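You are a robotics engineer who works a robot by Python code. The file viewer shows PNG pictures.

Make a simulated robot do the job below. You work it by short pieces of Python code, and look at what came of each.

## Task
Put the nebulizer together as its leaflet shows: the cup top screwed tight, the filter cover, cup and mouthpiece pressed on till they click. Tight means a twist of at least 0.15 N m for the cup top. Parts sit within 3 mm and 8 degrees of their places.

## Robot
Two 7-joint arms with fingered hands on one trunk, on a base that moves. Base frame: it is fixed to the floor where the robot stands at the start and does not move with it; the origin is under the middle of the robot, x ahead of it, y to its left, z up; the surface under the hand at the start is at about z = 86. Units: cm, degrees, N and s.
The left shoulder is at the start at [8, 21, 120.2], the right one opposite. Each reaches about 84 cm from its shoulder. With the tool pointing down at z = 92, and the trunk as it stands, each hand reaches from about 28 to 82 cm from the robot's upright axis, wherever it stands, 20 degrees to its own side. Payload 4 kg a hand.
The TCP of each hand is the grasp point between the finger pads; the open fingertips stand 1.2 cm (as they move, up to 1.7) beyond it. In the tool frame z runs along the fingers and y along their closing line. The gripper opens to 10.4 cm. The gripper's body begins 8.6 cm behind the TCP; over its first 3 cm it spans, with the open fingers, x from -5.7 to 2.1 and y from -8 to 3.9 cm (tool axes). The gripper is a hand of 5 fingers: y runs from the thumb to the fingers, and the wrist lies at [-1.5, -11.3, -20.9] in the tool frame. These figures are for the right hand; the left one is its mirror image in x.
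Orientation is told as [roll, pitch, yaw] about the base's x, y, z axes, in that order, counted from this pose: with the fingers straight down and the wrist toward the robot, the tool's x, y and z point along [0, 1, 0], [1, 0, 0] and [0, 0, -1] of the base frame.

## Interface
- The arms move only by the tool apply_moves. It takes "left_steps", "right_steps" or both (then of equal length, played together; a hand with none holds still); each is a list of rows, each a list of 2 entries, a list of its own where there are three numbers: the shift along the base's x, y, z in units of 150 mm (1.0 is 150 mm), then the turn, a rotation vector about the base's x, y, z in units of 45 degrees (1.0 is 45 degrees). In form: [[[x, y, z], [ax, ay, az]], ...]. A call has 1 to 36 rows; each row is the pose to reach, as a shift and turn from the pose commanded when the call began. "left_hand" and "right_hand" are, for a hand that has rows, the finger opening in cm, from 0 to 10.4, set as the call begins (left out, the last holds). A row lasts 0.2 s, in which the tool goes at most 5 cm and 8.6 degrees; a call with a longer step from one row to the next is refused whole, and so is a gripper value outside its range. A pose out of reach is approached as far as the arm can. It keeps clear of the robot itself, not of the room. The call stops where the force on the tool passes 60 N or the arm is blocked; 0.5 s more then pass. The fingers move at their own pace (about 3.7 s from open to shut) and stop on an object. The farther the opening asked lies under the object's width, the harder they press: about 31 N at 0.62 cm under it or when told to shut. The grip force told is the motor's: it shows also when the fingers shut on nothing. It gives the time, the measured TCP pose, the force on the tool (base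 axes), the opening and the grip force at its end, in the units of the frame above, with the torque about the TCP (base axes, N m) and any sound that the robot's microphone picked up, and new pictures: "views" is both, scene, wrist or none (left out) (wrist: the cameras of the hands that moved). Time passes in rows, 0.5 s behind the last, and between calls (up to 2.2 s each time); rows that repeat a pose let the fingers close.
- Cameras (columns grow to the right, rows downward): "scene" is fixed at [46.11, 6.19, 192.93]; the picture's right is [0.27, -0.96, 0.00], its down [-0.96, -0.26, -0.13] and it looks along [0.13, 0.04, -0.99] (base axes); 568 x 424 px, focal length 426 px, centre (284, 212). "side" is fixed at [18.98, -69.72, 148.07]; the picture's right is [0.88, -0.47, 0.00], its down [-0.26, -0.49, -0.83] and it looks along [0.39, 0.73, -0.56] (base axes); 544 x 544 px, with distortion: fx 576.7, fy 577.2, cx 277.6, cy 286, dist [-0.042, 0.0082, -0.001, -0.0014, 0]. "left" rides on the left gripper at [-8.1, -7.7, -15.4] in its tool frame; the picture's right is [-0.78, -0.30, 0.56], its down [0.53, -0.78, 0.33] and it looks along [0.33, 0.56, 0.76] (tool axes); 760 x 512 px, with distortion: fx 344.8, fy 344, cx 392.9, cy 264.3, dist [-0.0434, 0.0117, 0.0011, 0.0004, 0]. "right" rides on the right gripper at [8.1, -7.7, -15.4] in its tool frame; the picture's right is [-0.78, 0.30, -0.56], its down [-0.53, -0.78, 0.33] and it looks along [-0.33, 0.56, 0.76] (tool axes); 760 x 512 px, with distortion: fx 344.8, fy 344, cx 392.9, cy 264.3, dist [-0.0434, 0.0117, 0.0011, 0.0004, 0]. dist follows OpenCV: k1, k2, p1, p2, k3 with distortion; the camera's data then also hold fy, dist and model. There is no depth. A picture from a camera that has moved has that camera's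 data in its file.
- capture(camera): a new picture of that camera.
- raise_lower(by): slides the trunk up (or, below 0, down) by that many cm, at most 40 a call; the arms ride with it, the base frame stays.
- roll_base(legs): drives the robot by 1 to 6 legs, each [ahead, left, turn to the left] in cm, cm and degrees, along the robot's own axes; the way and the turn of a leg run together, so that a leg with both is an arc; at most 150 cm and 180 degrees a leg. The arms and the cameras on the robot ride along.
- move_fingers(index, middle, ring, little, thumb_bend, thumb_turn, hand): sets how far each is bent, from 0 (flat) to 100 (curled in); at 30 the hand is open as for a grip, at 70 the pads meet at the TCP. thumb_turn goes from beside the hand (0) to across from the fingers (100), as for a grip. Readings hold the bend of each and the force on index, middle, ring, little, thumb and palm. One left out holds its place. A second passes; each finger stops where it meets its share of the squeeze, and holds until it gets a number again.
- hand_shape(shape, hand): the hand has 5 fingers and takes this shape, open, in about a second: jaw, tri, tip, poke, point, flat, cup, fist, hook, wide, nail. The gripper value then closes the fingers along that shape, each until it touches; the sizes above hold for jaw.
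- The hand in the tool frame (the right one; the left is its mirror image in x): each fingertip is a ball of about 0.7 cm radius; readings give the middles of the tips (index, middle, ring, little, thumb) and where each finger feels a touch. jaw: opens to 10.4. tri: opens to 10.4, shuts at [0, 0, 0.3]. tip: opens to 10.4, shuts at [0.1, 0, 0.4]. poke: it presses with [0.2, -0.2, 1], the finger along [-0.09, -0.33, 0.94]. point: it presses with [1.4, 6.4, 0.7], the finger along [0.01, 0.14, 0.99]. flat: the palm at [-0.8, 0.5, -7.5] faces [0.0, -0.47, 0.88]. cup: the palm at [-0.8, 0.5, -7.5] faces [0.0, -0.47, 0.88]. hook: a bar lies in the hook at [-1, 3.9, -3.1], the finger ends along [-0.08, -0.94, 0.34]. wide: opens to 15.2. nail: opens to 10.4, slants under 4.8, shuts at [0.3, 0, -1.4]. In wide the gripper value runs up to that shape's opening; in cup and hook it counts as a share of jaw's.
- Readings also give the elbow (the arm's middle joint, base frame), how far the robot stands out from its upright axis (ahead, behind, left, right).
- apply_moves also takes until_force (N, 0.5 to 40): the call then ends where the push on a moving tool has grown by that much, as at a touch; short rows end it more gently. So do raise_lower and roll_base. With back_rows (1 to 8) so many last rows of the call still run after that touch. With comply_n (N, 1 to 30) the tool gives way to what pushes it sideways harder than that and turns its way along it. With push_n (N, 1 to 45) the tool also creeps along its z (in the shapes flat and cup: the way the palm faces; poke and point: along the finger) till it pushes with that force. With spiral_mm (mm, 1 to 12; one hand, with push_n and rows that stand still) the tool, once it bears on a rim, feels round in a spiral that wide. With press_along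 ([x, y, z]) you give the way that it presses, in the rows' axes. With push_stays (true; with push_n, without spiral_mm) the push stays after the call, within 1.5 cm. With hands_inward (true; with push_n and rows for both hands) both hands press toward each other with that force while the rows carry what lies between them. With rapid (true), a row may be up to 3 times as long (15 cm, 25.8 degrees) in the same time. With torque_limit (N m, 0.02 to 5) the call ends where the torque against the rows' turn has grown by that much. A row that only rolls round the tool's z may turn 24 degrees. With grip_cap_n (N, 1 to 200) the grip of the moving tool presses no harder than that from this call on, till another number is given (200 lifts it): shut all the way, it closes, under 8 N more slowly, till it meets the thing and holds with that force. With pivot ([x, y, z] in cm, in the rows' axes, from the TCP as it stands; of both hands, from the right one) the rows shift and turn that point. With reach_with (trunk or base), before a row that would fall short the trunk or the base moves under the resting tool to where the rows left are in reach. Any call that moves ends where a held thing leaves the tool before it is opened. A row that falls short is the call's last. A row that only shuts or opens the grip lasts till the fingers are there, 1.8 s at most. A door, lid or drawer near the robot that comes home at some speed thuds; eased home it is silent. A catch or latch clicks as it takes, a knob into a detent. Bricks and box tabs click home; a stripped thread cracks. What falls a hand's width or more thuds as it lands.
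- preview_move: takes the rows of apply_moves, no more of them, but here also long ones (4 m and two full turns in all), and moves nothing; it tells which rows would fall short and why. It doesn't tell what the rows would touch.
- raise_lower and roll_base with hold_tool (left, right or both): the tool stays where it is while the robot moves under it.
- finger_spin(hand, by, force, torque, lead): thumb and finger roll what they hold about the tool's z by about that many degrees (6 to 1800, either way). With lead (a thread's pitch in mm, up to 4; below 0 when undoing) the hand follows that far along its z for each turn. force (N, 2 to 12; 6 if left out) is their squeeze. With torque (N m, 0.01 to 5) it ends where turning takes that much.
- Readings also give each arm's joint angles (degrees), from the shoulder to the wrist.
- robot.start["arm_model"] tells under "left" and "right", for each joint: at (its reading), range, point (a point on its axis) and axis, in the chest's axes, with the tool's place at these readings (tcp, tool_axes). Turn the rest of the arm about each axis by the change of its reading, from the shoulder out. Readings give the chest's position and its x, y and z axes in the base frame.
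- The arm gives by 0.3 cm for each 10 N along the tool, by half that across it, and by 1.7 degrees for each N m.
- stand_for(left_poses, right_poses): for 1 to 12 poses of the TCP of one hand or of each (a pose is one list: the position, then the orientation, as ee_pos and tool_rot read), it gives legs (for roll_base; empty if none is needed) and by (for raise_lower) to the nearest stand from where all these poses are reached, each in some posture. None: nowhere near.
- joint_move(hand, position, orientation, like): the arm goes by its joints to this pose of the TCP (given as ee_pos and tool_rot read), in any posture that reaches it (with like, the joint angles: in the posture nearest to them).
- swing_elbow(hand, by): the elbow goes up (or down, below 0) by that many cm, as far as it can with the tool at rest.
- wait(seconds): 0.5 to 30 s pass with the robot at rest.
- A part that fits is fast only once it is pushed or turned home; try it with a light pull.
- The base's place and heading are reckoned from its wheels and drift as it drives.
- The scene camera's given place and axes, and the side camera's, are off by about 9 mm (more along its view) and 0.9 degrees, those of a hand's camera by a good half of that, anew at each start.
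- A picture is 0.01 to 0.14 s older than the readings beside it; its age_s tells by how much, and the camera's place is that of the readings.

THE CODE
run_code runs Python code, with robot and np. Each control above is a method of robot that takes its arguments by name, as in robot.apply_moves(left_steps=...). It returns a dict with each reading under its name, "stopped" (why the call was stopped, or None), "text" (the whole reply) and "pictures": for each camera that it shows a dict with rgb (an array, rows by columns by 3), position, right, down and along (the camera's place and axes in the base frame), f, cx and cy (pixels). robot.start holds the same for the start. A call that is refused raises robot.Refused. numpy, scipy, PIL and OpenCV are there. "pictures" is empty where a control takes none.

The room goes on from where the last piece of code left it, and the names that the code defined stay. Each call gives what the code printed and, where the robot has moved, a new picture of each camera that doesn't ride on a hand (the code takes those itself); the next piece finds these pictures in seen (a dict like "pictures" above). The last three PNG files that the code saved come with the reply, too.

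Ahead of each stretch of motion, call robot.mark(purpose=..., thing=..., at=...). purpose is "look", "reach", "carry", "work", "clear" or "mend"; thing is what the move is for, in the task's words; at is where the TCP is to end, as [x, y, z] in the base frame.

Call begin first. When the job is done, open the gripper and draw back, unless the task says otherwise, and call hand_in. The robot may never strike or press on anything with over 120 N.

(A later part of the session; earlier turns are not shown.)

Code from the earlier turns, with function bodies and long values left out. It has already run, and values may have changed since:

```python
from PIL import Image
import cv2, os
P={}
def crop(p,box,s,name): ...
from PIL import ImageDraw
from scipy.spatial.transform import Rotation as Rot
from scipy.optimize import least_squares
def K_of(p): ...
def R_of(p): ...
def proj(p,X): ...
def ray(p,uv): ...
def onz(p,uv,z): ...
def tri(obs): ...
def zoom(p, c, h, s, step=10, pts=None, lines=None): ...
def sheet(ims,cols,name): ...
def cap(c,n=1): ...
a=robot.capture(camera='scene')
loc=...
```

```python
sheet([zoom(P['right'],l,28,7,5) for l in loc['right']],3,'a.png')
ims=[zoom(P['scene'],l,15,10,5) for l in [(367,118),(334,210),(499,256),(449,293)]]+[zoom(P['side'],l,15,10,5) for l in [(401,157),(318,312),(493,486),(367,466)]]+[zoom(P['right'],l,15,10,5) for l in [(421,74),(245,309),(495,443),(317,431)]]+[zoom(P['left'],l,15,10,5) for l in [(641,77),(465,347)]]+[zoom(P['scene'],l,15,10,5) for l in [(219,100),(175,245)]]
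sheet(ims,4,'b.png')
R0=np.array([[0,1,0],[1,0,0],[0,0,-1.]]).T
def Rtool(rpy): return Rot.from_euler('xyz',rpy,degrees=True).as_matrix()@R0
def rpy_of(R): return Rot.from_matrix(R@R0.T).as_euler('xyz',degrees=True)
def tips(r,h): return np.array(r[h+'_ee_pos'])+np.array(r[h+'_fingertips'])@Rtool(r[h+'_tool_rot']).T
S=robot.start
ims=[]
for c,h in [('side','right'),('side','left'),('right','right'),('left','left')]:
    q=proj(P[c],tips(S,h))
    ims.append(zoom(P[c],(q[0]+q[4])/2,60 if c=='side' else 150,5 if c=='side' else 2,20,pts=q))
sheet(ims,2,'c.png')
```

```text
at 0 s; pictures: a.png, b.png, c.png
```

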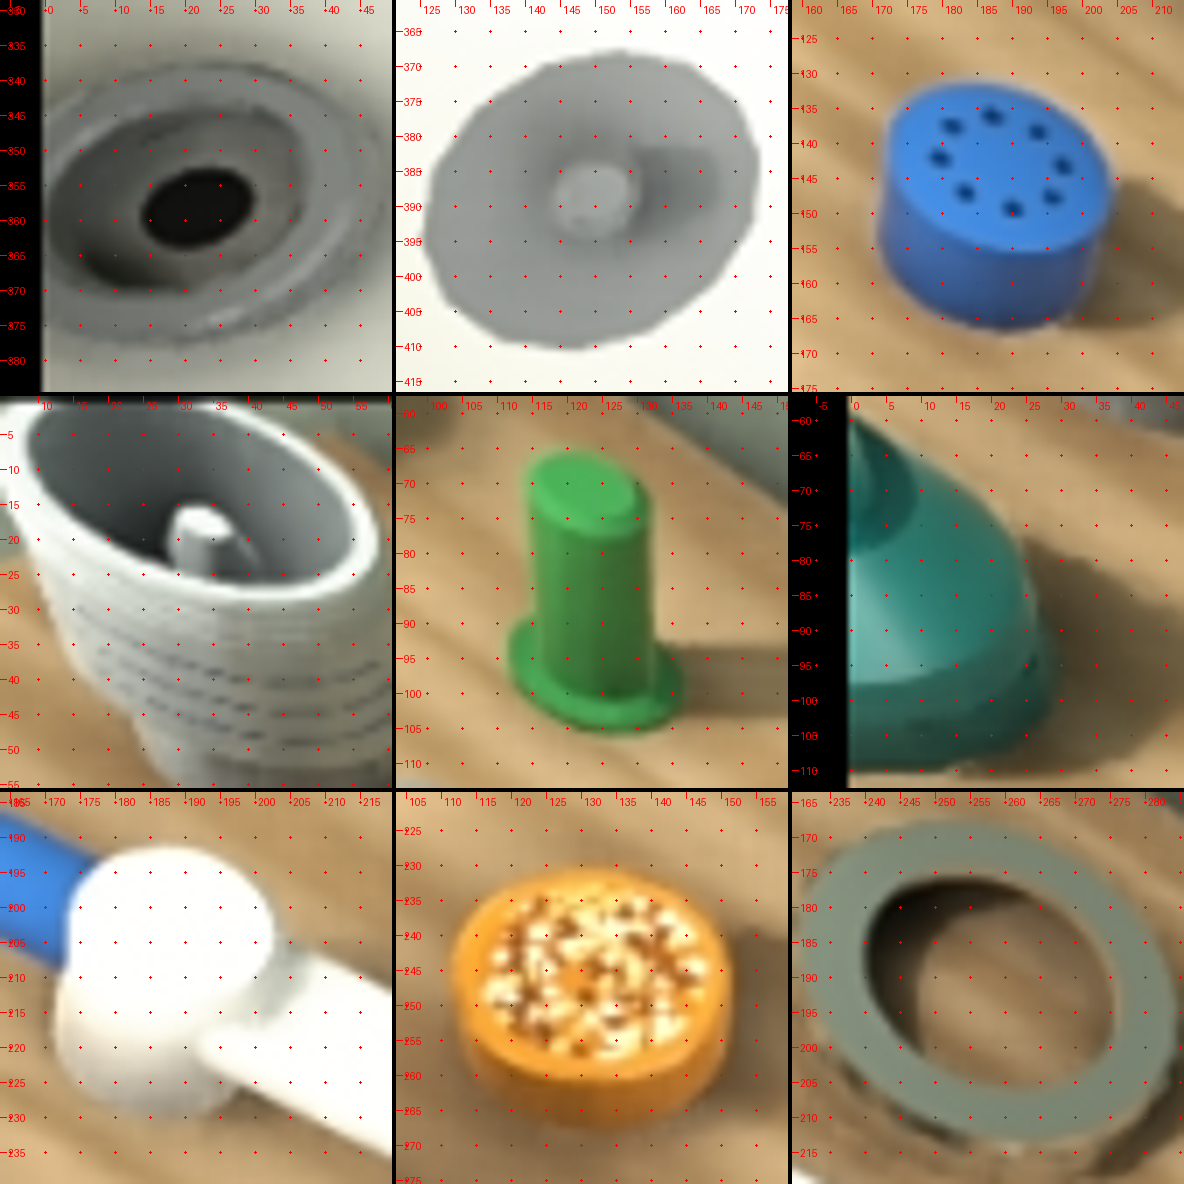

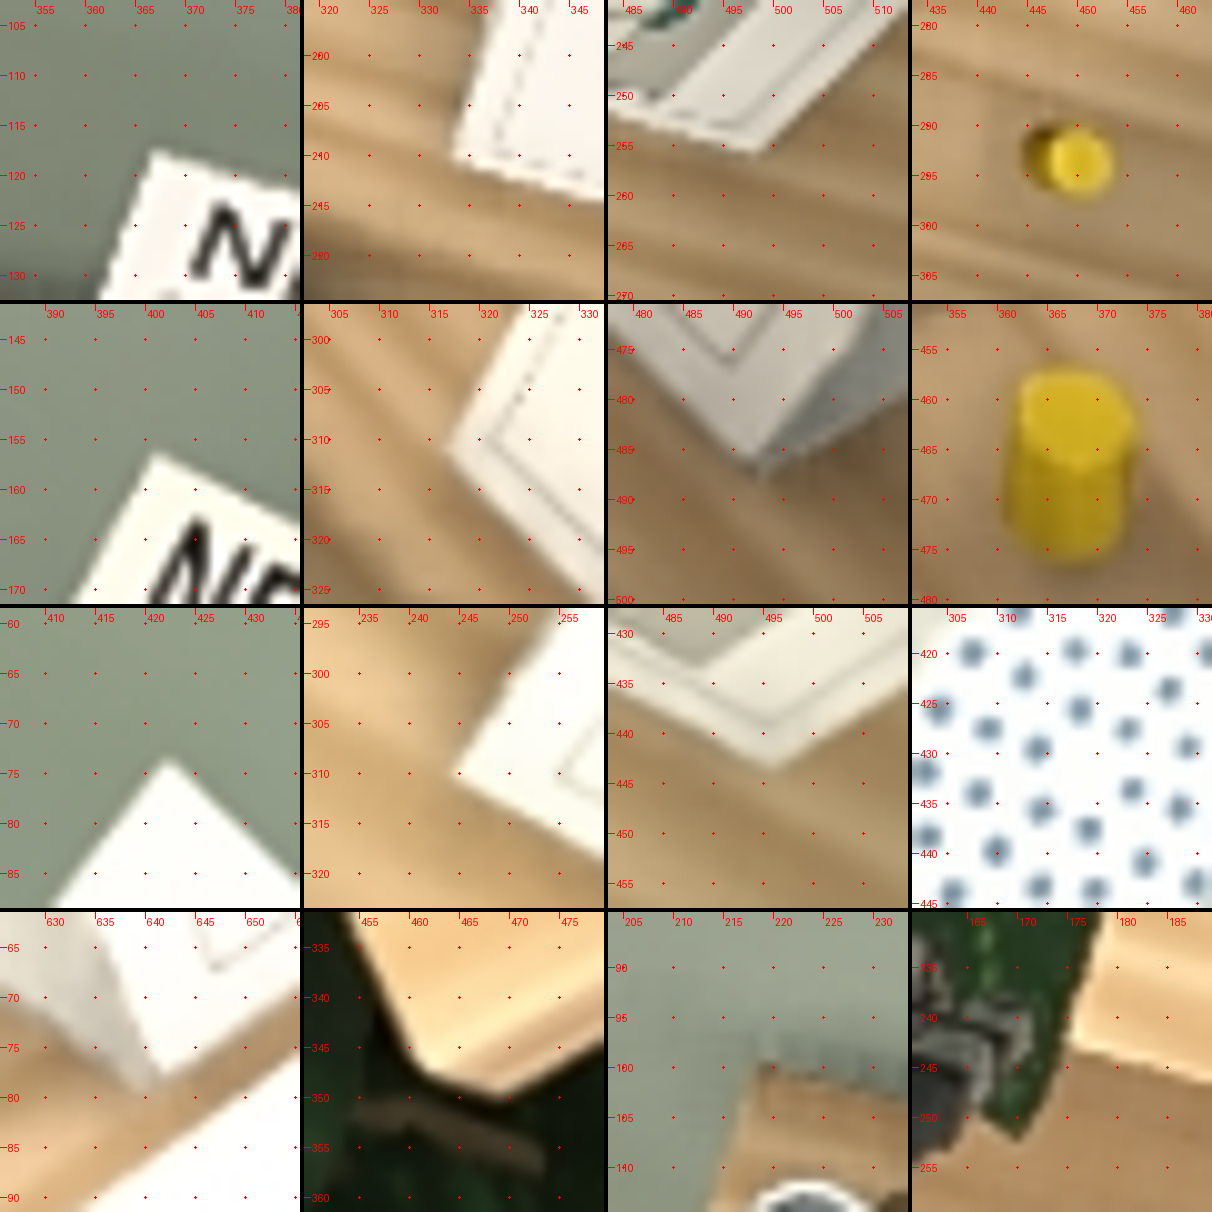

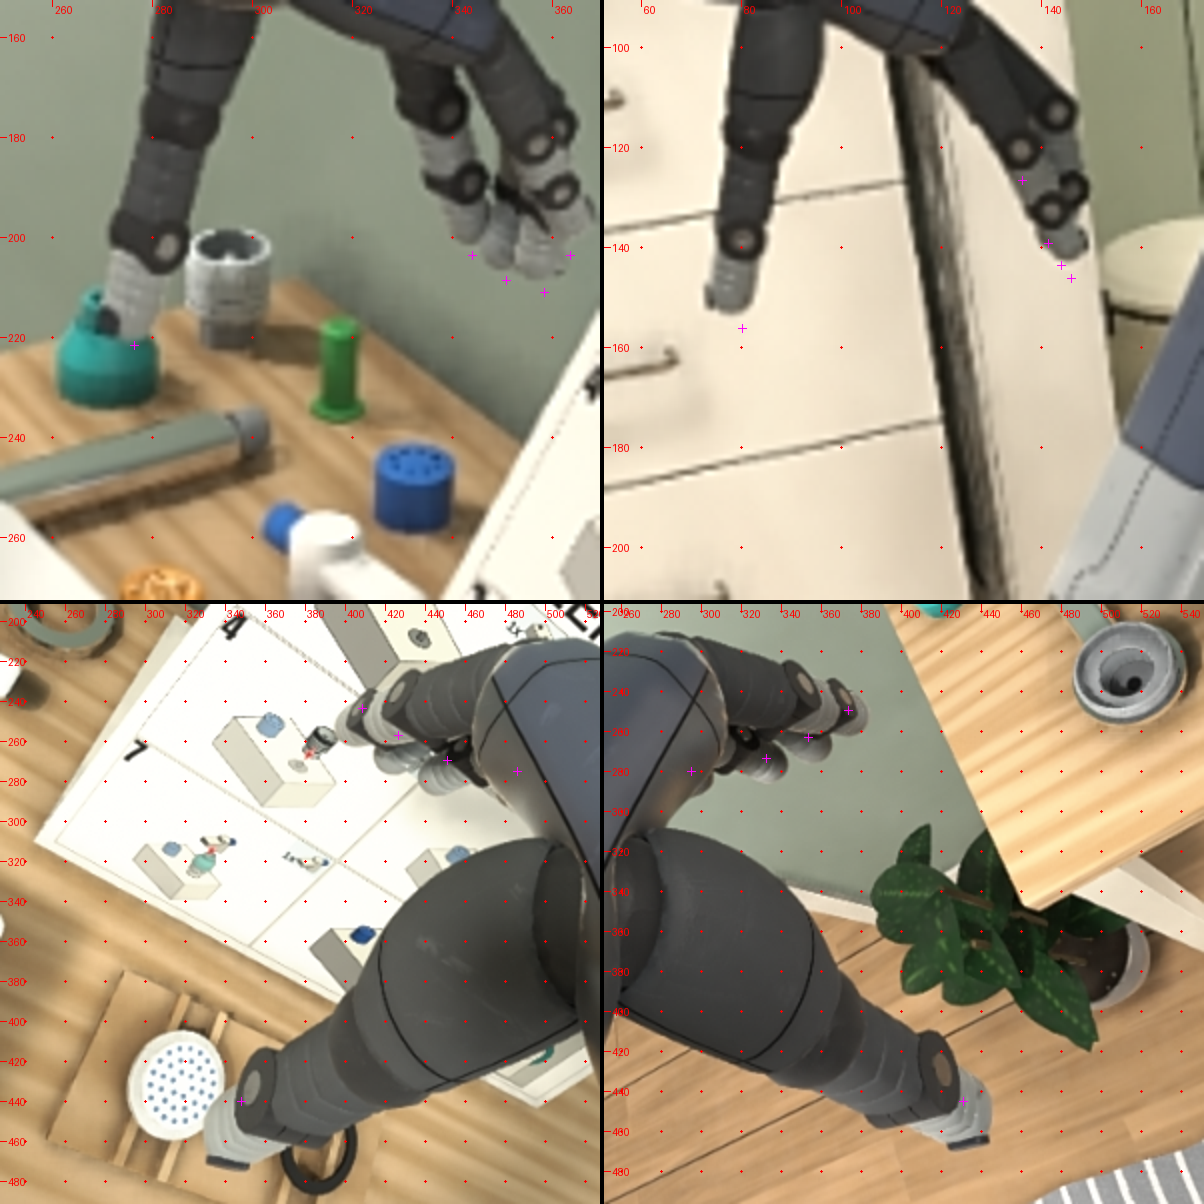

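```python
PICS={}  # name -> (camera, picture)
for c in P: PICS[c+'0']=(c,P[c])
OBS=[]
def add(pic,**kw):
    for k,v in kw.items(): OBS.append((pic,k,np.array(v[:2],float),v[2] if len(v)>2 else 0.4))
add('scene0',fh=(275.4,243.7),ftop=(275.2,243.3),disc=(309.7,247.1),cover=(288.0,142.8),cuprim=(223.3,118.4),noz=(223.6,119.3),green=(255.5,124.6),teal=(220.5,146.2),mouth=(298.1,173.1),orange=(285.2,196.6),ring=(323,150.6),L1=(366.7,117.2),L2=(333.1,210.5),L3=(498.3,255.9),yel=(450.3,293.9),tc=(175,243,1))
add('side0',ftop=(224.9,263.3),disc=(251.8,288.0),cover=(332.4,245.1),cuprim=(295.4,201.6),noz=(295.2,204.3),green=(317.5,218.1),mouth=(314.6,258.2),orange=(281.7,270.3),L1=(400.8,156),L2=(316.6,311.4),L3=(492.2,486.3),yel=(368,461.8),plate=(315.1,360.8))
add('left0',fh=(615.1,166.7),ftop=(615.2,162.5,.6),disc=(687.8,106.4),cover=(482.2,97.4),cuprim=(387.3,155.5),green=(425.9,122.7),teal=(407.9,177.3),orange=(549.7,135),ring=(534.2,59.9),L2=(641.8,78),tc=(461.3,347.5,1))
add('right0',fh=(21.8,358.2),disc=(149.5,389.1),cover=(188.3,142.8),cuprim=(31.7,12,.8),noz=(33.3,17.4),green=(122.6,71.3),mouth=(187.8,202.7,.7),orange=(131.5,245.5),ring=(258.3,190.6),L1=(422.2,73.2),L2=(244.2,310.3),L3=(495.2,443.9),plate=(318.9,431.6))
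KNOWN={}
T=tips(S,'right'); KNOWN['rth0']=(T[4],0.1); T=tips(S,'left'); KNOWN['lth0']=(T[4],0.1)
add('side0',rth0=(276,215,1.5),lth0=(78,149,1.5))
CAMS=['scene','side','left','right']
CORR={c:np.zeros(6) for c in CAMS}
def fix(p,c,corr=None):
    k=CORR[c] if corr is None else corr
    R=R_of(p); q=dict(p); q['position']=p['position']+R.T@k[:3]
    R2=Rot.from_rotvec(np.radians(k[3:])).as_matrix()@R
    q['right'],q['down'],q['along']=R2; return q
PT={}; PCORR={}
def bundle(verbose=True):
    names=sorted({o[1] for o in OBS if sum(1 for q in OBS if q[1]==o[1])>1 or o[1] in KNOWN})
    hp=[n for n in PICS if PICS[n][0] in('left','right') and any(o[0]==n for o in OBS)]
    X0=[KNOWN[n][0] if n in KNOWN else tri([(fix(PICS[o[0]][1],PICS[o[0]][0]),o[2]) for o in OBS if o[1]==n])[0] for n in names]
    x0=np.concatenate([np.concatenate([CORR[c] for c in CAMS]),np.zeros(6*len(hp)),np.ravel(X0)])
    byp={}
    for o in OBS:
        if o[1] in names: byp.setdefault(o[0],[]).append(o)
    def res(x,show=False):
        k={c:x[6*i:6*i+6] for i,c in enumerate(CAMS)}; kp={n:x[24+6*i:30+6*i] for i,n in enumerate(hp)}
        X=dict(zip(names,x[24+6*len(hp):].reshape(-1,3))); r=[]
        for c in CAMS:
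            s=np.array([.5,.5,.8,.55,.55,.55])*(1 if c in('scene','side') else .55); r.append(k[c]/s)
        for n in hp: r.append(kp[n]/np.array([.04,.04,.04,.08,.08,.08]))
        for pn,os_ in byp.items():
            c,p=PICS[pn]; q=fix(p,c,k[c]+kp.get(pn,0))
            e=proj(q,[X[o[1]] for o in os_])-np.array([o[2] for o in os_])
            r.append((e/np.array([o[3] for o in os_])[:,None]).ravel())
            if show:
                bad=[(o[1],np.round(ee,1).tolist()) for o,ee in zip(os_,e) if np.abs(ee).max()>0.9]
                print(pn,'rms %.2f'%np.sqrt((e**2).mean()),bad)
        for n in names:
            if n in KNOWN: r.append((X[n]-KNOWN[n][0])/KNOWN[n][1])
        return np.concatenate(r)
    s=least_squares(res,x0,loss='soft_l1',f_scale=2)
    cov=np.linalg.inv(s.jac.T@s.jac); sd=np.sqrt(np.diag(cov))
    for i,c in enumerate(CAMS): CORR[c]=s.x[6*i:6*i+6]
    for i,n in enumerate(hp): PCORR[n]=s.x[24+6*i:30+6*i]
    o=24+6*len(hp)
    for i,n in enumerate(names): PT[n]=s.x[o+3*i:o+3*i+3]
    if verbose:
        res(s.x,True)
        for i,c in enumerate(CAMS): print(c,np.round(CORR[c],2),np.round(sd[6*i:6*i+6],2))
        for i,n in enumerate(names): print(n,np.round(PT[n],2),np.round(sd[o+3*i:o+3*i+3],2))
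np.set_printoptions(suppress=True,precision=2,linewidth=160)
bundle()
```

```text
scene0 rms 0.12 []
side0 rms 0.26 [('rth0', [0.1, -1.0])]
left0 rms 0.14 []
right0 rms 0.12 []
scene [-0.19 -0.02  0.5  -0.23  0.44  0.31] [0.34 0.38 0.46 0.24 0.21 0.18]
side [-0.21  0.26  0.02  0.58 -0.14 -0.27] [0.31 0.33 0.51 0.21 0.19 0.23]
left [ 0.1  -0.13 -0.21  0.04  0.04 -0.07] [0.22 0.2  0.23 0.22 0.22 0.2 ]
right [ 0.06 -0.41 -0.17 -0.06 -0.24  0.08] [0.21 0.22 0.18 0.21 0.22 0.18]
L1 [ 79.08  -0.53 112.41] [0.29 0.23 0.23]
L2 [63.9  -0.66 86.3 ] [0.25 0.24 0.32]
L3 [ 63.94 -42.86  86.36] [0.29 0.35 0.35]
cover [77.16 14.86 88.29] [0.32 0.27 0.34]
cuprim [78.19 31.93 90.44] [0.34 0.34 0.35]
disc [52.89  2.75 92.89] [0.2  0.23 0.26]
fh [51.61 10.73 92.86] [0.2  0.23 0.27]
ftop [51.55 10.75 93.75] [0.2  0.23 0.26]
green [79.06 23.85 89.84] [0.33 0.31 0.34]
lth0 [ 33.78  30.41 111.56] [0.1 0.1 0.1]
mouth [69.97 10.27 89.67] [0.28 0.26 0.32]
noz [78.19 31.94 89.84] [0.34 0.36 0.37]
orange [63.62 11.77 88.02] [0.25 0.25 0.31]
plate [ 55.53 -13.72  88.38] [0.23 0.25 0.29]
ring [77.9   5.79 87.12] [0.34 0.26 0.37]
rth0 [ 52.94  -5.96 110.68] [0.1 0.1 0.1]
tc [45.25 35.15 86.45] [0.32 0.44 0.94]
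teal [71.21 30.55 90.23] [0.32 0.32 0.37]
yel [ 51.65 -32.98  87.83] [0.25 0.3  0.33]
at 0 s; pictures: none, as the robot has not moved
```

```python
def F(n):
    c,p=PICS[n]; return fix(p,c,CORR[c]+PCORR.get(n,0))
th=np.linspace(0,2*np.pi,49)
def circ(c,r,z=None,R=None):
    c=np.array(c,float)
    if z is not None: c=np.array([c[0],c[1],z])
    d=np.stack([np.cos(th),np.sin(th),0*th],1)*r
    if R is not None: d=d@R.T
    return c+d
ZT=85.65
M={'cover':[(1.7,88.29),(1.7,ZT)],'cuprim':[(1.85,90.44),(1.5,90.44),(1.9,87.4),(1.25,ZT)],'green':[(0.8,89.84),(0.8,ZT+.3),(1.2,ZT)],
'teal':[(1.0,90.23),(0.6,90.23),(1.15,88.9),(2.25,87.2),(2.25,ZT)],'mouth':[(1.4,89.67),(1.4,ZT)],'ftop':[(1.25,93.75),(0.85,93.75),(1.25,92.87)],'disc':[(1.6,92.89),(0.42,92.89),(0.42,93.9)],'yel':[(0.75,87.83),(0.75,ZT)]}
def ov(n,k,h,s):
    p=F(n); L=[proj(p,circ(PT[k],r,z)) for r,z in M[k]]
    return zoom(p,np.mean(np.vstack(L),0),h,s,0,lines=L)
ks=['cover','cuprim','green','teal','mouth','ftop','disc','yel']
sheet([ov('side0',k,16,12) for k in ks],3,'a.png')
sheet([ov('left0',k,24,8) for k in ks[:-1]],3,'b.png')
sheet([ov('right0',k,40,5) for k in ks[:-1]],3,'c.png')
```

```text
at 0 s; pictures: a.png, b.png, c.png
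```

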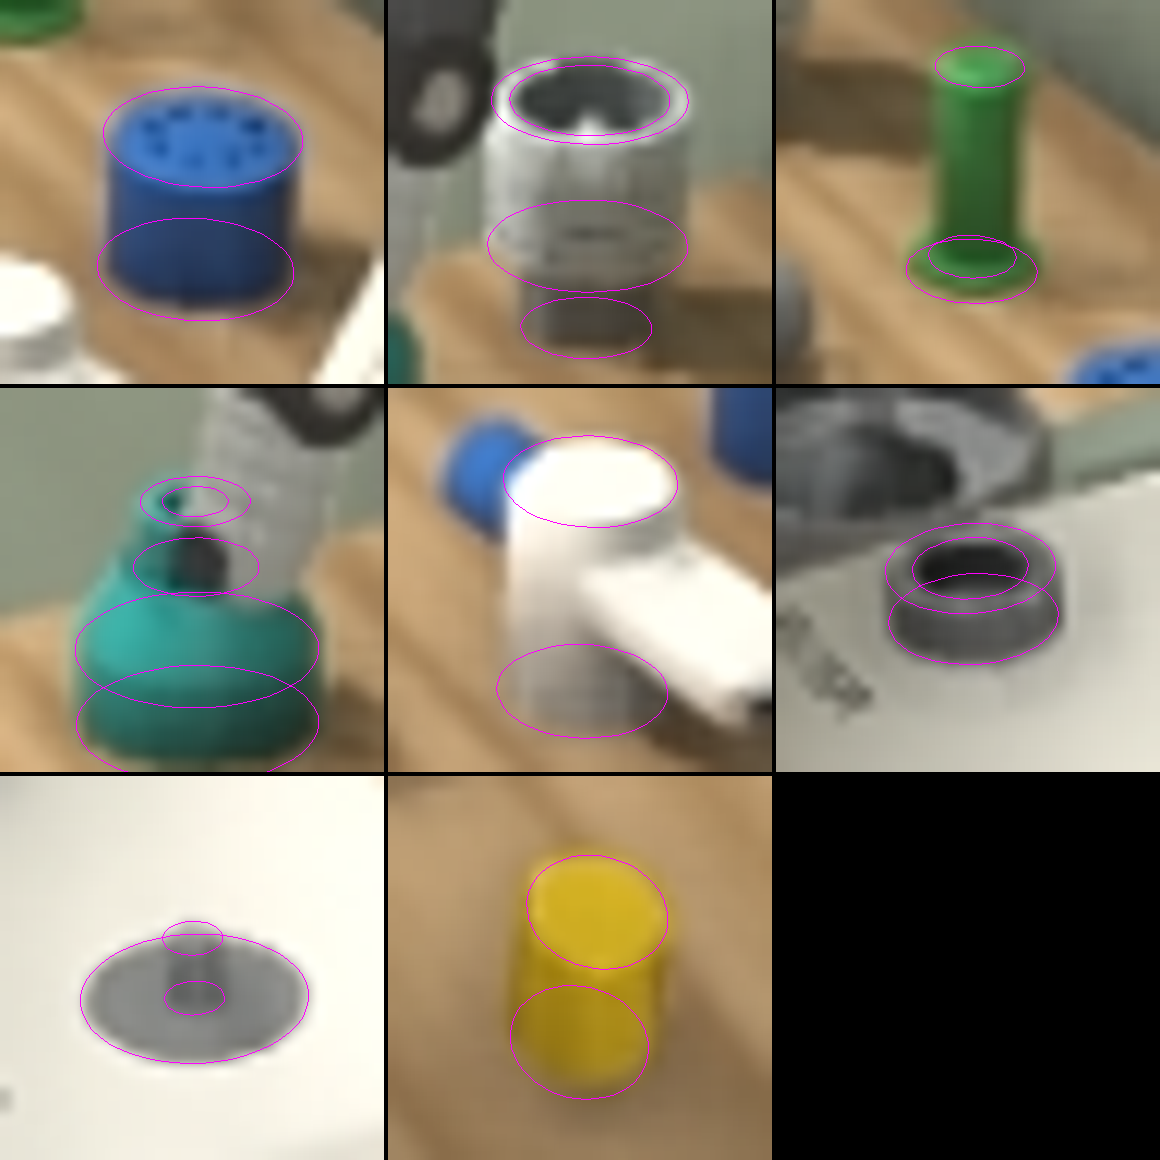

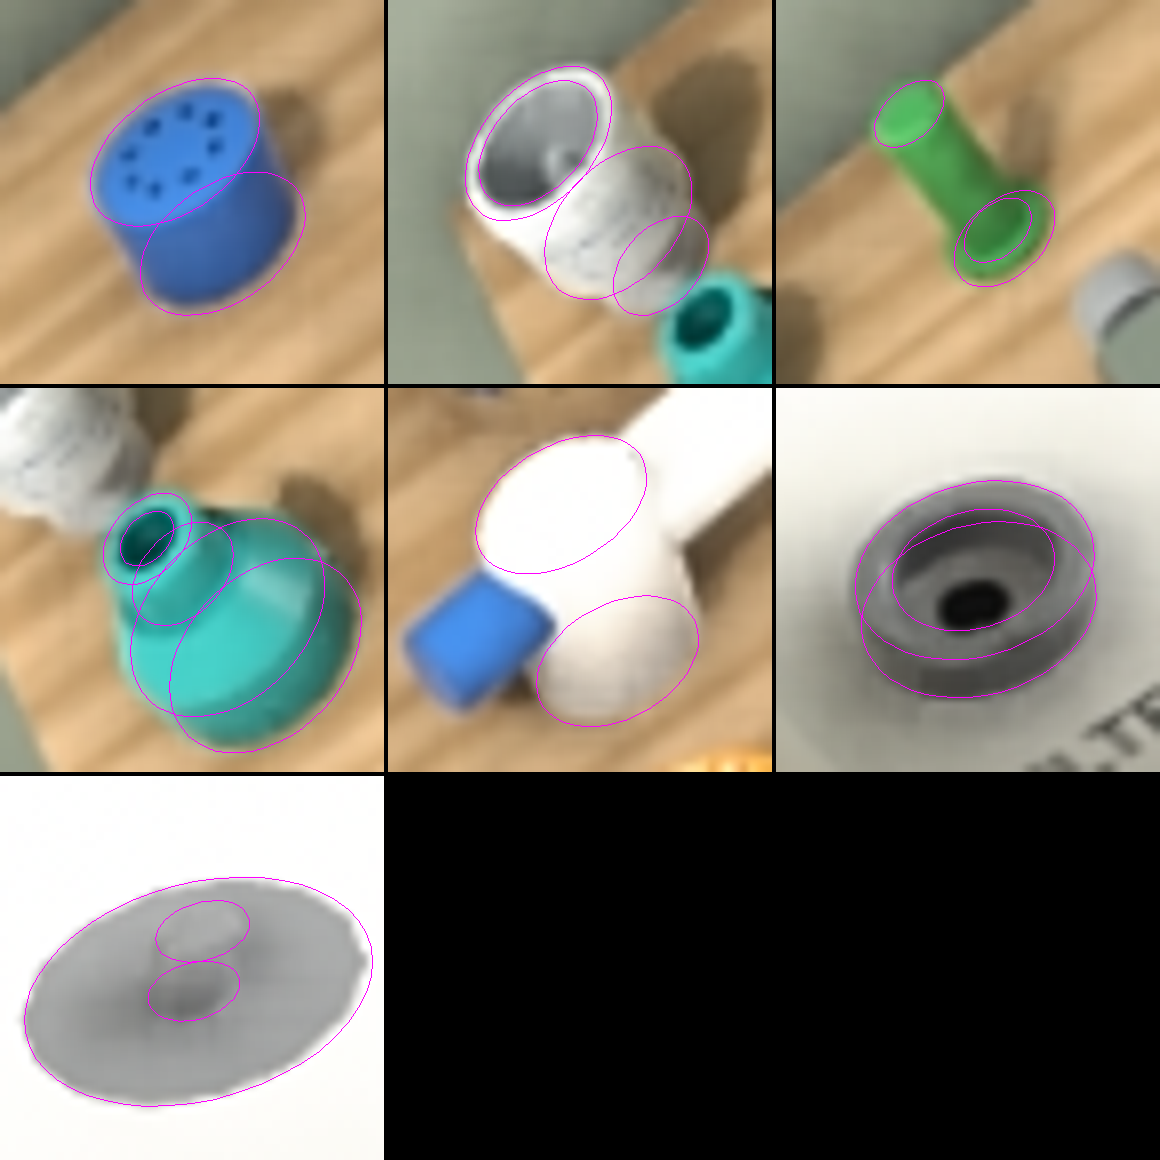

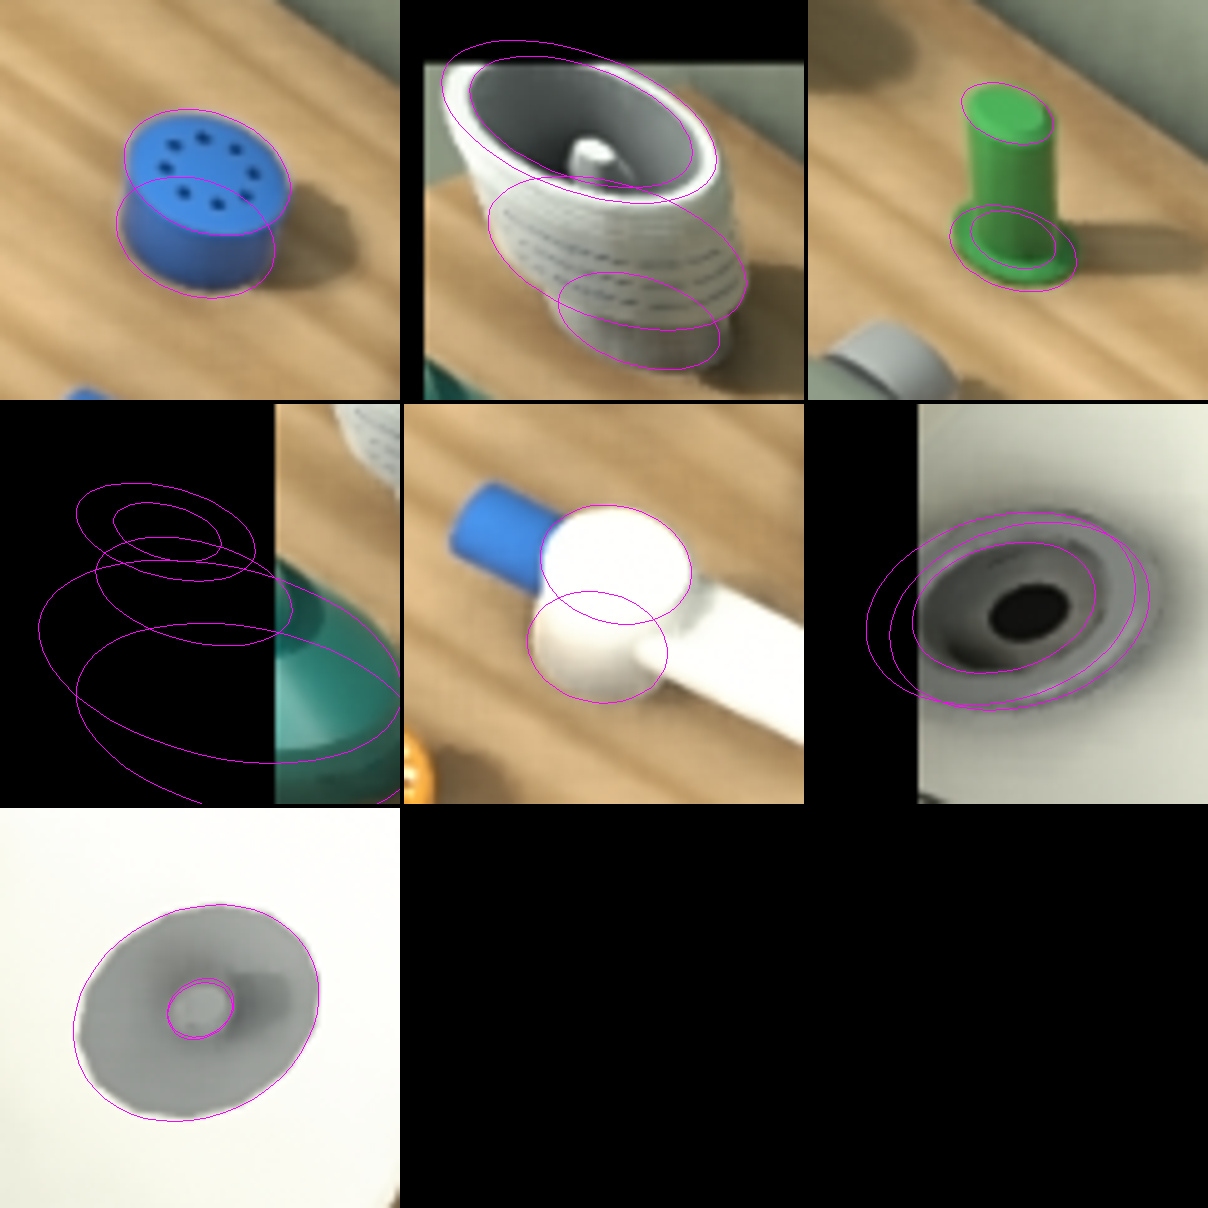

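```python
ZT=85.9
sc,sd_,lf,rt=F('scene0'),F('side0'),F('left0'),F('right0')
print('table back',onz(sc,(218.5,99.7),ZT),onz(sc,(355,133),ZT),onz(rt,(200,115),ZT),onz(rt,(322,195),ZT))
print('floor/wall',onz(sc,(140,149),0),onz(sc,(196,164),0))
print('table front',onz(sc,(175,243),ZT),onz(sc,(548,342),ZT))
def rect(p,O,ex,ey,w,h,s):
    u,v=np.meshgrid(np.arange(int(w*s))/s,np.arange(int(h*s))/s)
    X=np.array(O)+u[...,None]*np.array(ex)+v[...,None]*np.array(ey)
    q=proj(p,X.reshape(-1,3)).reshape(*u.shape,2).astype(np.float32)
    return Image.fromarray(cv2.remap(p['rgb'],q[...,0],q[...,1],cv2.INTER_CUBIC))
ex=PT['L3']-PT['L2']; w=np.linalg.norm(ex); ey=PT['L2']-PT['L1']; h=np.linalg.norm(ey)
rect(sd_,PT['L1'],ex/w,ey/h,w,h,32).save('a.png')
sheet([rect(p,[62,18,92.87],[0,-1,0],[-1,0,0],22,18,27) for p in (sc,sd_,lf,rt)],2,'b.png')
zoom(sc,(170,150),60,8,10).save('c.png')
```

```text
table back [84.18 35.77 85.9 ] [85.06 -0.96 85.9 ] [83.4  17.14 85.9 ] [84.38 -1.31 85.9 ]
floor/wall [81.88 87.76  0.  ] [82.1  60.39  0.  ]
table front [45.24 35.28 85.9 ] [ 46.98 -58.84  85.9 ]
at 0 s; pictures: a.png, b.png, c.png
```

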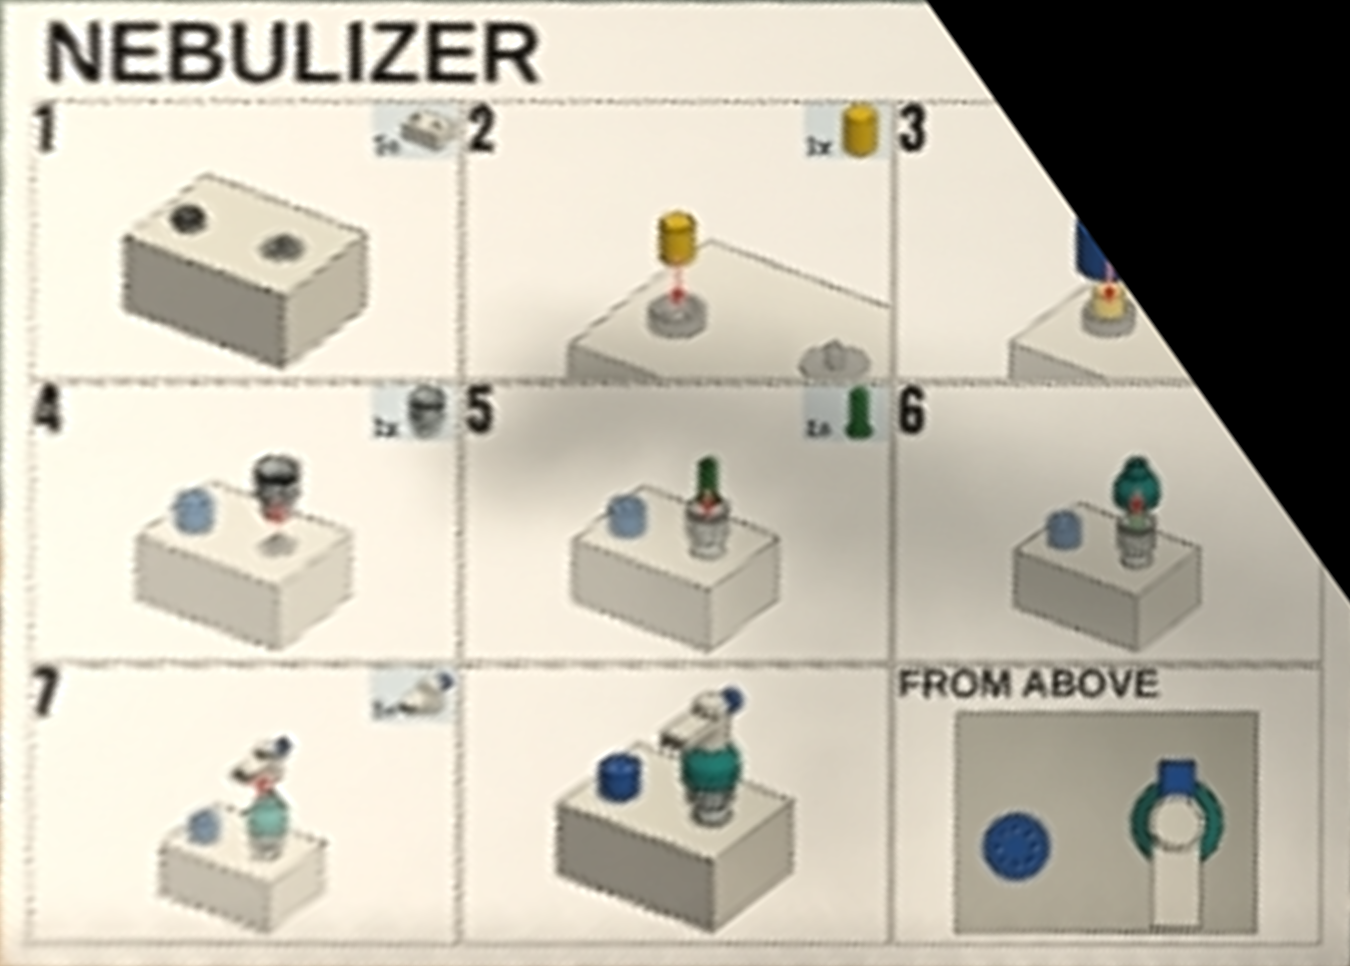

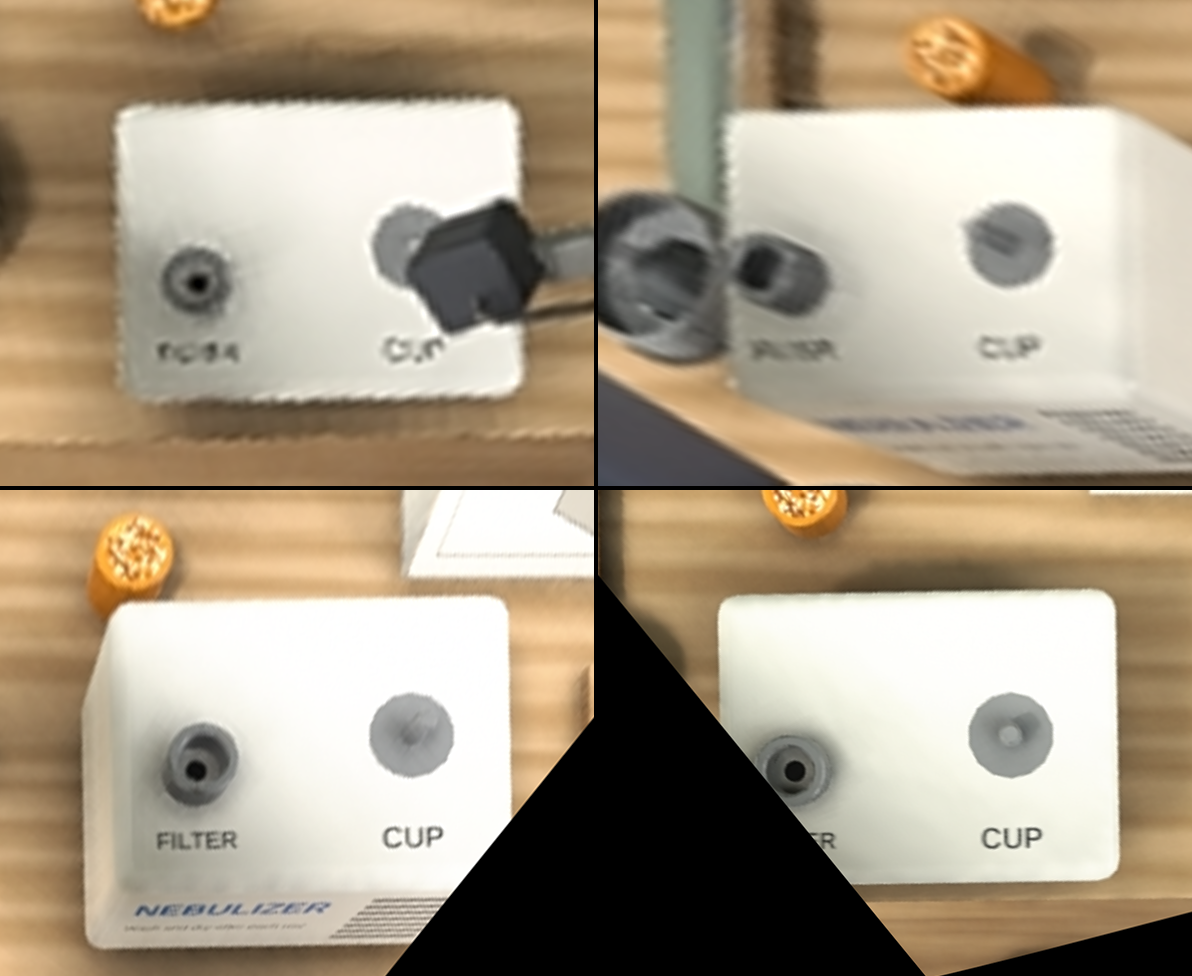

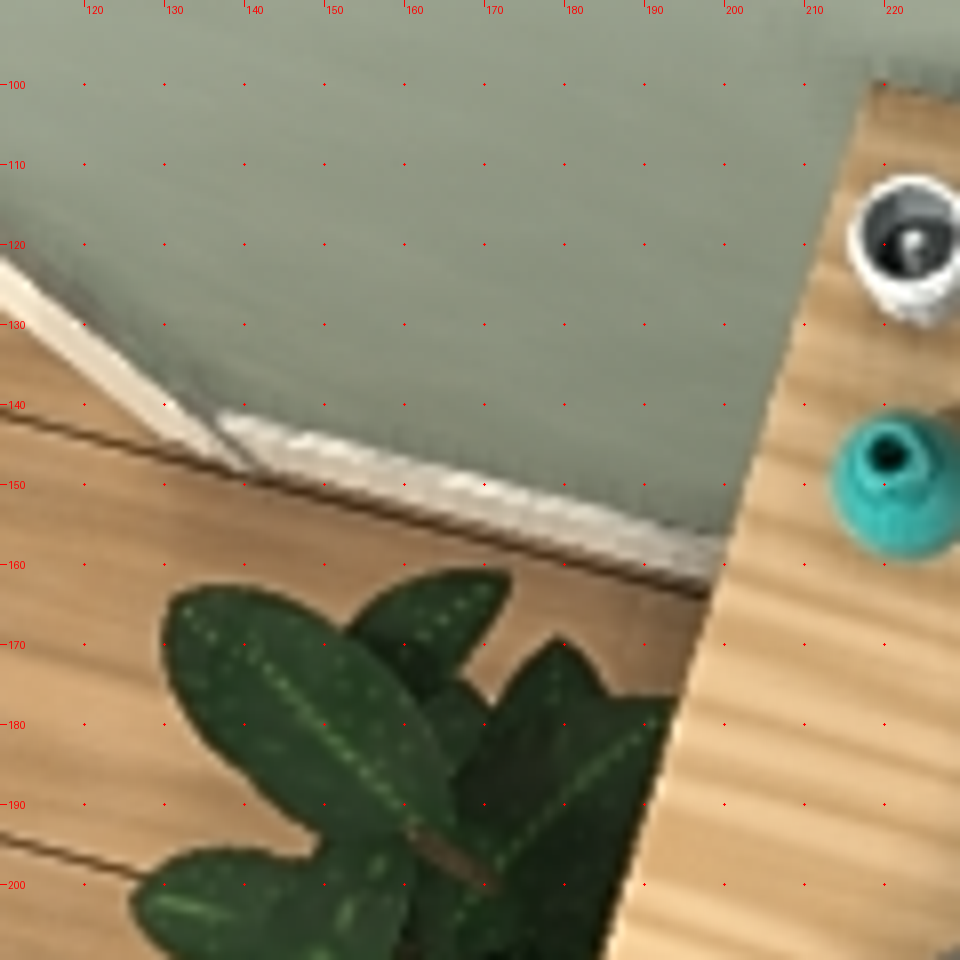

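```python
Lp=[[77.2,14.9,87.8,0,0,0],[78.2,31.9,89,0,0,0],[79.1,23.9,89,0,0,0],[71.2,30.5,87.3,0,0,0],[70,10.3,88.5,0,0,8],[51.6,10.7,95,0,0,-30],[52.9,2.75,97,0,0,-30],[52.9,2.75,103,0,0,-90],[52.9,2.75,97,0,0,0]]
Rp=[[51.6,-33,87.5,0,0,0],[51.6,10.7,95,0,0,30]]
print(robot.stand_for(left_poses=Lp,right_poses=Rp))
AM=S['arm_model']
def fk(h,q,chest=None,axes=None,full=False):
    m=AM[h]; R=np.eye(3); t=np.zeros(3); pts=[]
    for i in range(7):
        p=np.array(m['point'][i]); a=np.array(m['axis'][i]); a=a/np.linalg.norm(a)
        pts.append(R@p+t)
        Ri=Rot.from_rotvec(a*np.radians(q[i]-m['at'][i])).as_matrix()
        t=t+R@(p-Ri@p); R=R@Ri
    C=np.array(S['chest position'] if chest is None else chest); A=np.array(S['chest axes'] if axes is None else axes).T
    pos=C+A@(R@np.array(m['tcp'])+t); Rt=A@R@np.array(m['tool_axes']).T
    return (pos,Rt,C+np.array(pts)@A.T) if full else (pos,Rt)
def ik(h,pos,rpy,q0,chest=None,mg=2):
    rg=np.array(AM[h]['range']); Rt=Rtool(rpy); lo,hi=rg[:,0]+mg,rg[:,1]-mg
    q0=np.clip(q0,lo+.01,hi-.01)
    def r(q):
        p,R=fk(h,q,chest); return np.concatenate([p-pos,np.degrees(Rot.from_matrix(R@Rt.T).as_rotvec())*.5,(q-q0)*0.003])
    s=least_squares(r,q0,bounds=(lo,hi)); return s.x,np.linalg.norm(s.fun[:6])
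for dx in (0,8):
  for dz in (0,8):
    print('dx',dx,'dz',dz)
    ch=np.array(S['chest position'])+[dx,0,dz]
    for p in Lp: 
        q,e=ik('left',np.array(p[:3]),p[3:],np.array(S['left_joint angles']),ch); print('L',p,np.round(q),round(e,2))
    for p in Rp: 
        q,e=ik('right',np.array(p[:3]),p[3:],np.array(S['right_joint angles']),ch); print('R',p,np.round(q),round(e,2))
```

```text
{'stopped': None, 'text': 'legs: [[15.0, 0.0, 0.0]]\nby: 0.0', 'legs': [[15.0, 0.0, 0.0]], 'by': 0.0, 'pictures': {}}
dx 0 dz 0
L [77.2, 14.9, 87.8, 0, 0, 0] [  1.  75. -57.  13.  47. -46.  14.] 0.02
L [78.2, 31.9, 89, 0, 0, 0] [ 13.  79. -49.   4.  57. -44. -14.] 1.04
L [79.1, 23.9, 89, 0, 0, 0] [  6.  79. -52.   4.  54. -43.  -4.] 0.85
L [71.2, 30.5, 87.3, 0, 0, 0] [ 30.  64. -56.  43.  46. -54.   5.] 0.0
L [70, 10.3, 88.5, 0, 0, 8] [ 11.  66. -64.  49.  29. -65.  46.] 0.0
L [51.6, 10.7, 95, 0, 0, -30] [ 40.  54. -66. 101.  46. -80.  14.] 0.0
L [52.9, 2.75, 97, 0, 0, -30] [ 24.  60. -64.  95.  44. -81.  25.] 0.0
L [52.9, 2.75, 103, 0, 0, -90] [ 16.  70. -46.  69.  80. -95. -46.] 0.0
L [52.9, 2.75, 97, 0, 0, 0] [ 17.  63. -68.  95.  29. -95.  59.] 0.0
R [51.6, -33, 87.5, 0, 0, 0] [  1.  25.  28.  97.   6. -87. -29.] 0.0
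R [51.6, 10.7, 95, 0, 0, 30] [-38.  44.   3.  82.  -5. -88.   3.] 0.0
dx 0 dz 8
L [77.2, 14.9, 87.8, 0, 0, 0] [ -3.  70. -57.   4.  49. -34.  11.] 1.24
L [78.2, 31.9, 89, 0, 0, 0] [ 13.  71. -49.   4.  58. -35. -16.] 2.66
L [79.1, 23.9, 89, 0, 0, 0] [  6.  71. -53.   4.  54. -34.  -4.] 2.47
L [71.2, 30.5, 87.3, 0, 0, 0] [ 26.  60. -56.  31.  47. -43.   0.] 0.01
L [70, 10.3, 88.5, 0, 0, 8] [  7.  60. -65.  40.  26. -54.  47.] 0.01
L [51.6, 10.7, 95, 0, 0, -30] [ 44.  44. -74.  97.  38. -70.   9.] 0.0
L [52.9, 2.75, 97, 0, 0, -30] [ 27.  50. -71.  92.  36. -71.  22.] 0.0
L [52.9, 2.75, 103, 0, 0, -90] [ 18.  61. -51.  69.  77. -88. -52.] 0.0
L [52.9, 2.75, 97, 0, 0, 0] [ 19.  52. -73.  92.  19. -86.  59.] 0.0
R [51.6, -33, 87.5, 0, 0, 0] [  0.  18.  28.  89.   9. -72. -30.] 0.0
R [51.6, 10.7, 95, 0, 0, 30] [-37.  35.   3.  78.  -5. -76.   4.] 0.0
dx 8 dz 0
L [77.2, 14.9, 87.8, 0, 0, 0] [ 20.  62. -62.  55.  34. -61.  31.] 0.0
L [78.2, 31.9, 89, 0, 0, 0] [ 34.  65. -56.  47.  46. -58.   5.] 0.0
L [79.1, 23.9, 89, 0, 0, 0] [ 26.  65. -59.  49.  41. -58.  17.] 0.0
L [71.2, 30.5, 87.3, 0, 0, 0] [ 45.  54. -61.  70.  39. -63.  12.] 0.0
L [70, 10.3, 88.5, 0, 0, 8] [ 21.  57. -68.  75.  23. -76.  53.] 0.0
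L [51.6, 10.7, 95, 0, 0, -30] [ 50.  48. -73. 119.  42. -86.  20.] 0.0
L [52.9, 2.75, 97, 0, 0, -30] [ 29.  56. -70. 112.  40. -89.  34.] 0.0
L [52.9, 2.75, 103, 0, 0, -90] [ 23.  63. -50.  91.  82. -96. -34.] 0.0
L [52.9, 2.75, 97, 0, 0, 0] [  19.   59.  -72.  111.   26. -106.   67.] 0.0
R [51.6, -33, 87.5, 0, 0, 0] [  0.  13.  32. 112.  13. -91. -30.] 0.0
R [51.6, 10.7, 95, 0, 0, 30] [-42.  35.  -1.  97.  -7. -96.  10.] 0.0
dx 8 dz 8
L [77.2, 14.9, 87.8, 0, 0, 0] [ 17.  57. -63.  46.  31. -50.  31.] 0.0
L [78.2, 31.9, 89, 0, 0, 0] [ 30.  59. -57.  38.  46. -47.   1.] 0.01
L [79.1, 23.9, 89, 0, 0, 0] [ 23.  59. -60.  40.  40. -47.  15.] 0.01
L [71.2, 30.5, 87.3, 0, 0, 0] [ 44.  48. -63.  62.  36. -52.  10.] 0.0
L [70, 10.3, 88.5, 0, 0, 8] [ 20.  50. -70.  67.  16. -66.  54.] 0.0
L [51.6, 10.7, 95, 0, 0, -30] [ 60.  40. -90. 114.  33. -72.  16.] 0.0
L [52.9, 2.75, 97, 0, 0, -30] [ 36.  44. -80. 109.  29. -78.  29.] 0.0
L [52.9, 2.75, 103, 0, 0, -90] [ 27.  54. -58.  91.  75. -89. -41.] 0.0
L [52.9, 2.75, 97, 0, 0, 0] [ 24.  46. -81. 108.  14. -95.  66.] 0.0
R [51.6, -33, 87.5, 0, 0, 0] [ -1.   3.  31. 103.  17. -74. -31.] 0.0
R [51.6, 10.7, 95, 0, 0, 30] [-41.  25.  -3.  93.  -7. -82.  12.] 0.0
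at 0 s; pictures: scene, side
```

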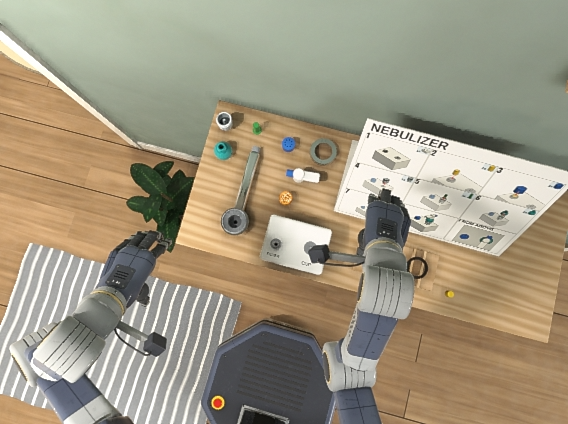

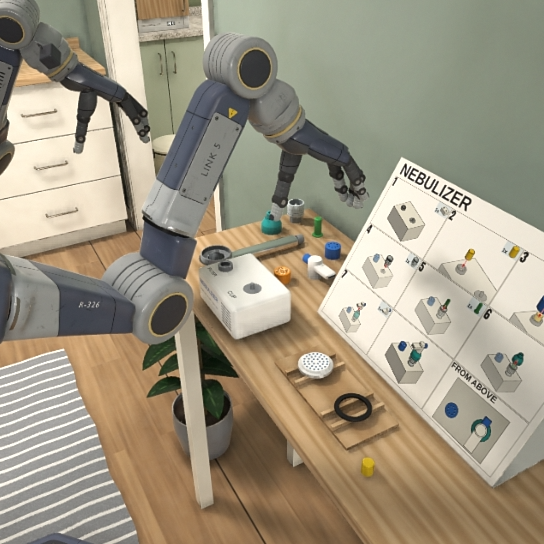

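```python
robot.mark(purpose='reach',thing='nebulizer parts',at=[64.9,-6.05,110.9])
r=robot.roll_base(legs=[[6,0,0]])
print(r['text'])
LAST=r
def snap(tag,cams=('scene','side','left','right'),n=6):
    for c in cams: PICS[c+tag]=(c,cap(c,n))
snap('1')
for c in ['left','right']:
    p=F(c+'1'); zoom(p,(380,256),(380,256),2,0,pts=proj(p,list(PT.values()))).save(c+'.png')
```

```text
time: 1.6
left_ee_pos: [45.66, 30.36, 111.83]
left_tool_rot: [-0.1, 0.2, 0.0]
left_contact_force: [0.7, 0.1, 0.2]
left_ft_torque: [0.0, -0.03, -0.03]
left_finger_gap: 10.37
left_finger_force: 0.1
left_shape: jaw
left_bend: [30.0, 30.0, 30.0, 30.0, 30.0, 97.0]
left_finger forces: [0.0, 0.1, 0.0, 0.1, 0.1, 0.1]
left_fingertips: [[-0.6, 5.71, 0.28], [1.18, 5.9, 0.4], [2.79, 5.92, 0.05], [4.36, 5.66, -1.91], [-0.05, -5.88, 0.23]]
left_joint angles: [65.4, 70.4, -37.4, 121.1, 68.7, -115.5, 30.1]
left_elbow: [24.47, 46.99, 108.54]
right_ee_pos: [64.73, -6.05, 110.89]
right_tool_rot: [-0.1, 0.0, 0.0]
right_contact_force: [1.1, -1.0, -0.3]
right_ft_torque: [0.02, -0.05, -0.03]
right_finger_gap: 10.37
right_finger_force: 0.1
right_shape: jaw
right_bend: [30.0, 30.0, 30.0, 30.0, 30.0, 97.0]
right_finger forces: [0.0, 0.0, 0.0, 0.0, 0.0, 0.0]
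right_fingertips: [[0.63, 5.78, 0.25], [-1.02, 5.9, 0.4], [-2.86, 5.93, -0.01], [-4.28, 5.67, -1.85], [0.1, -5.92, 0.16]]
right_joint angles: [-23.7, 65.6, 7.4, 81.1, -18.9, -109.2, 6.2]
right_elbow: [38.32, -10.15, 106.04]
trunk travel left (down, up): [-57.7, 26.3]
robot x, y, heading: [5.96, -0.22, 0.0]
stands out: [66.5, 27.0, 54.4, 29.4]
chest position: [6.35, 0.23, 120.14]
chest axes: [[1.0, 0.0001, -0.0029], [-0.0001, 1.0, -0.0012], [0.0029, 0.0012, 1.0]]
at 2 s; pictures: scene, side, left.png, right.png
```

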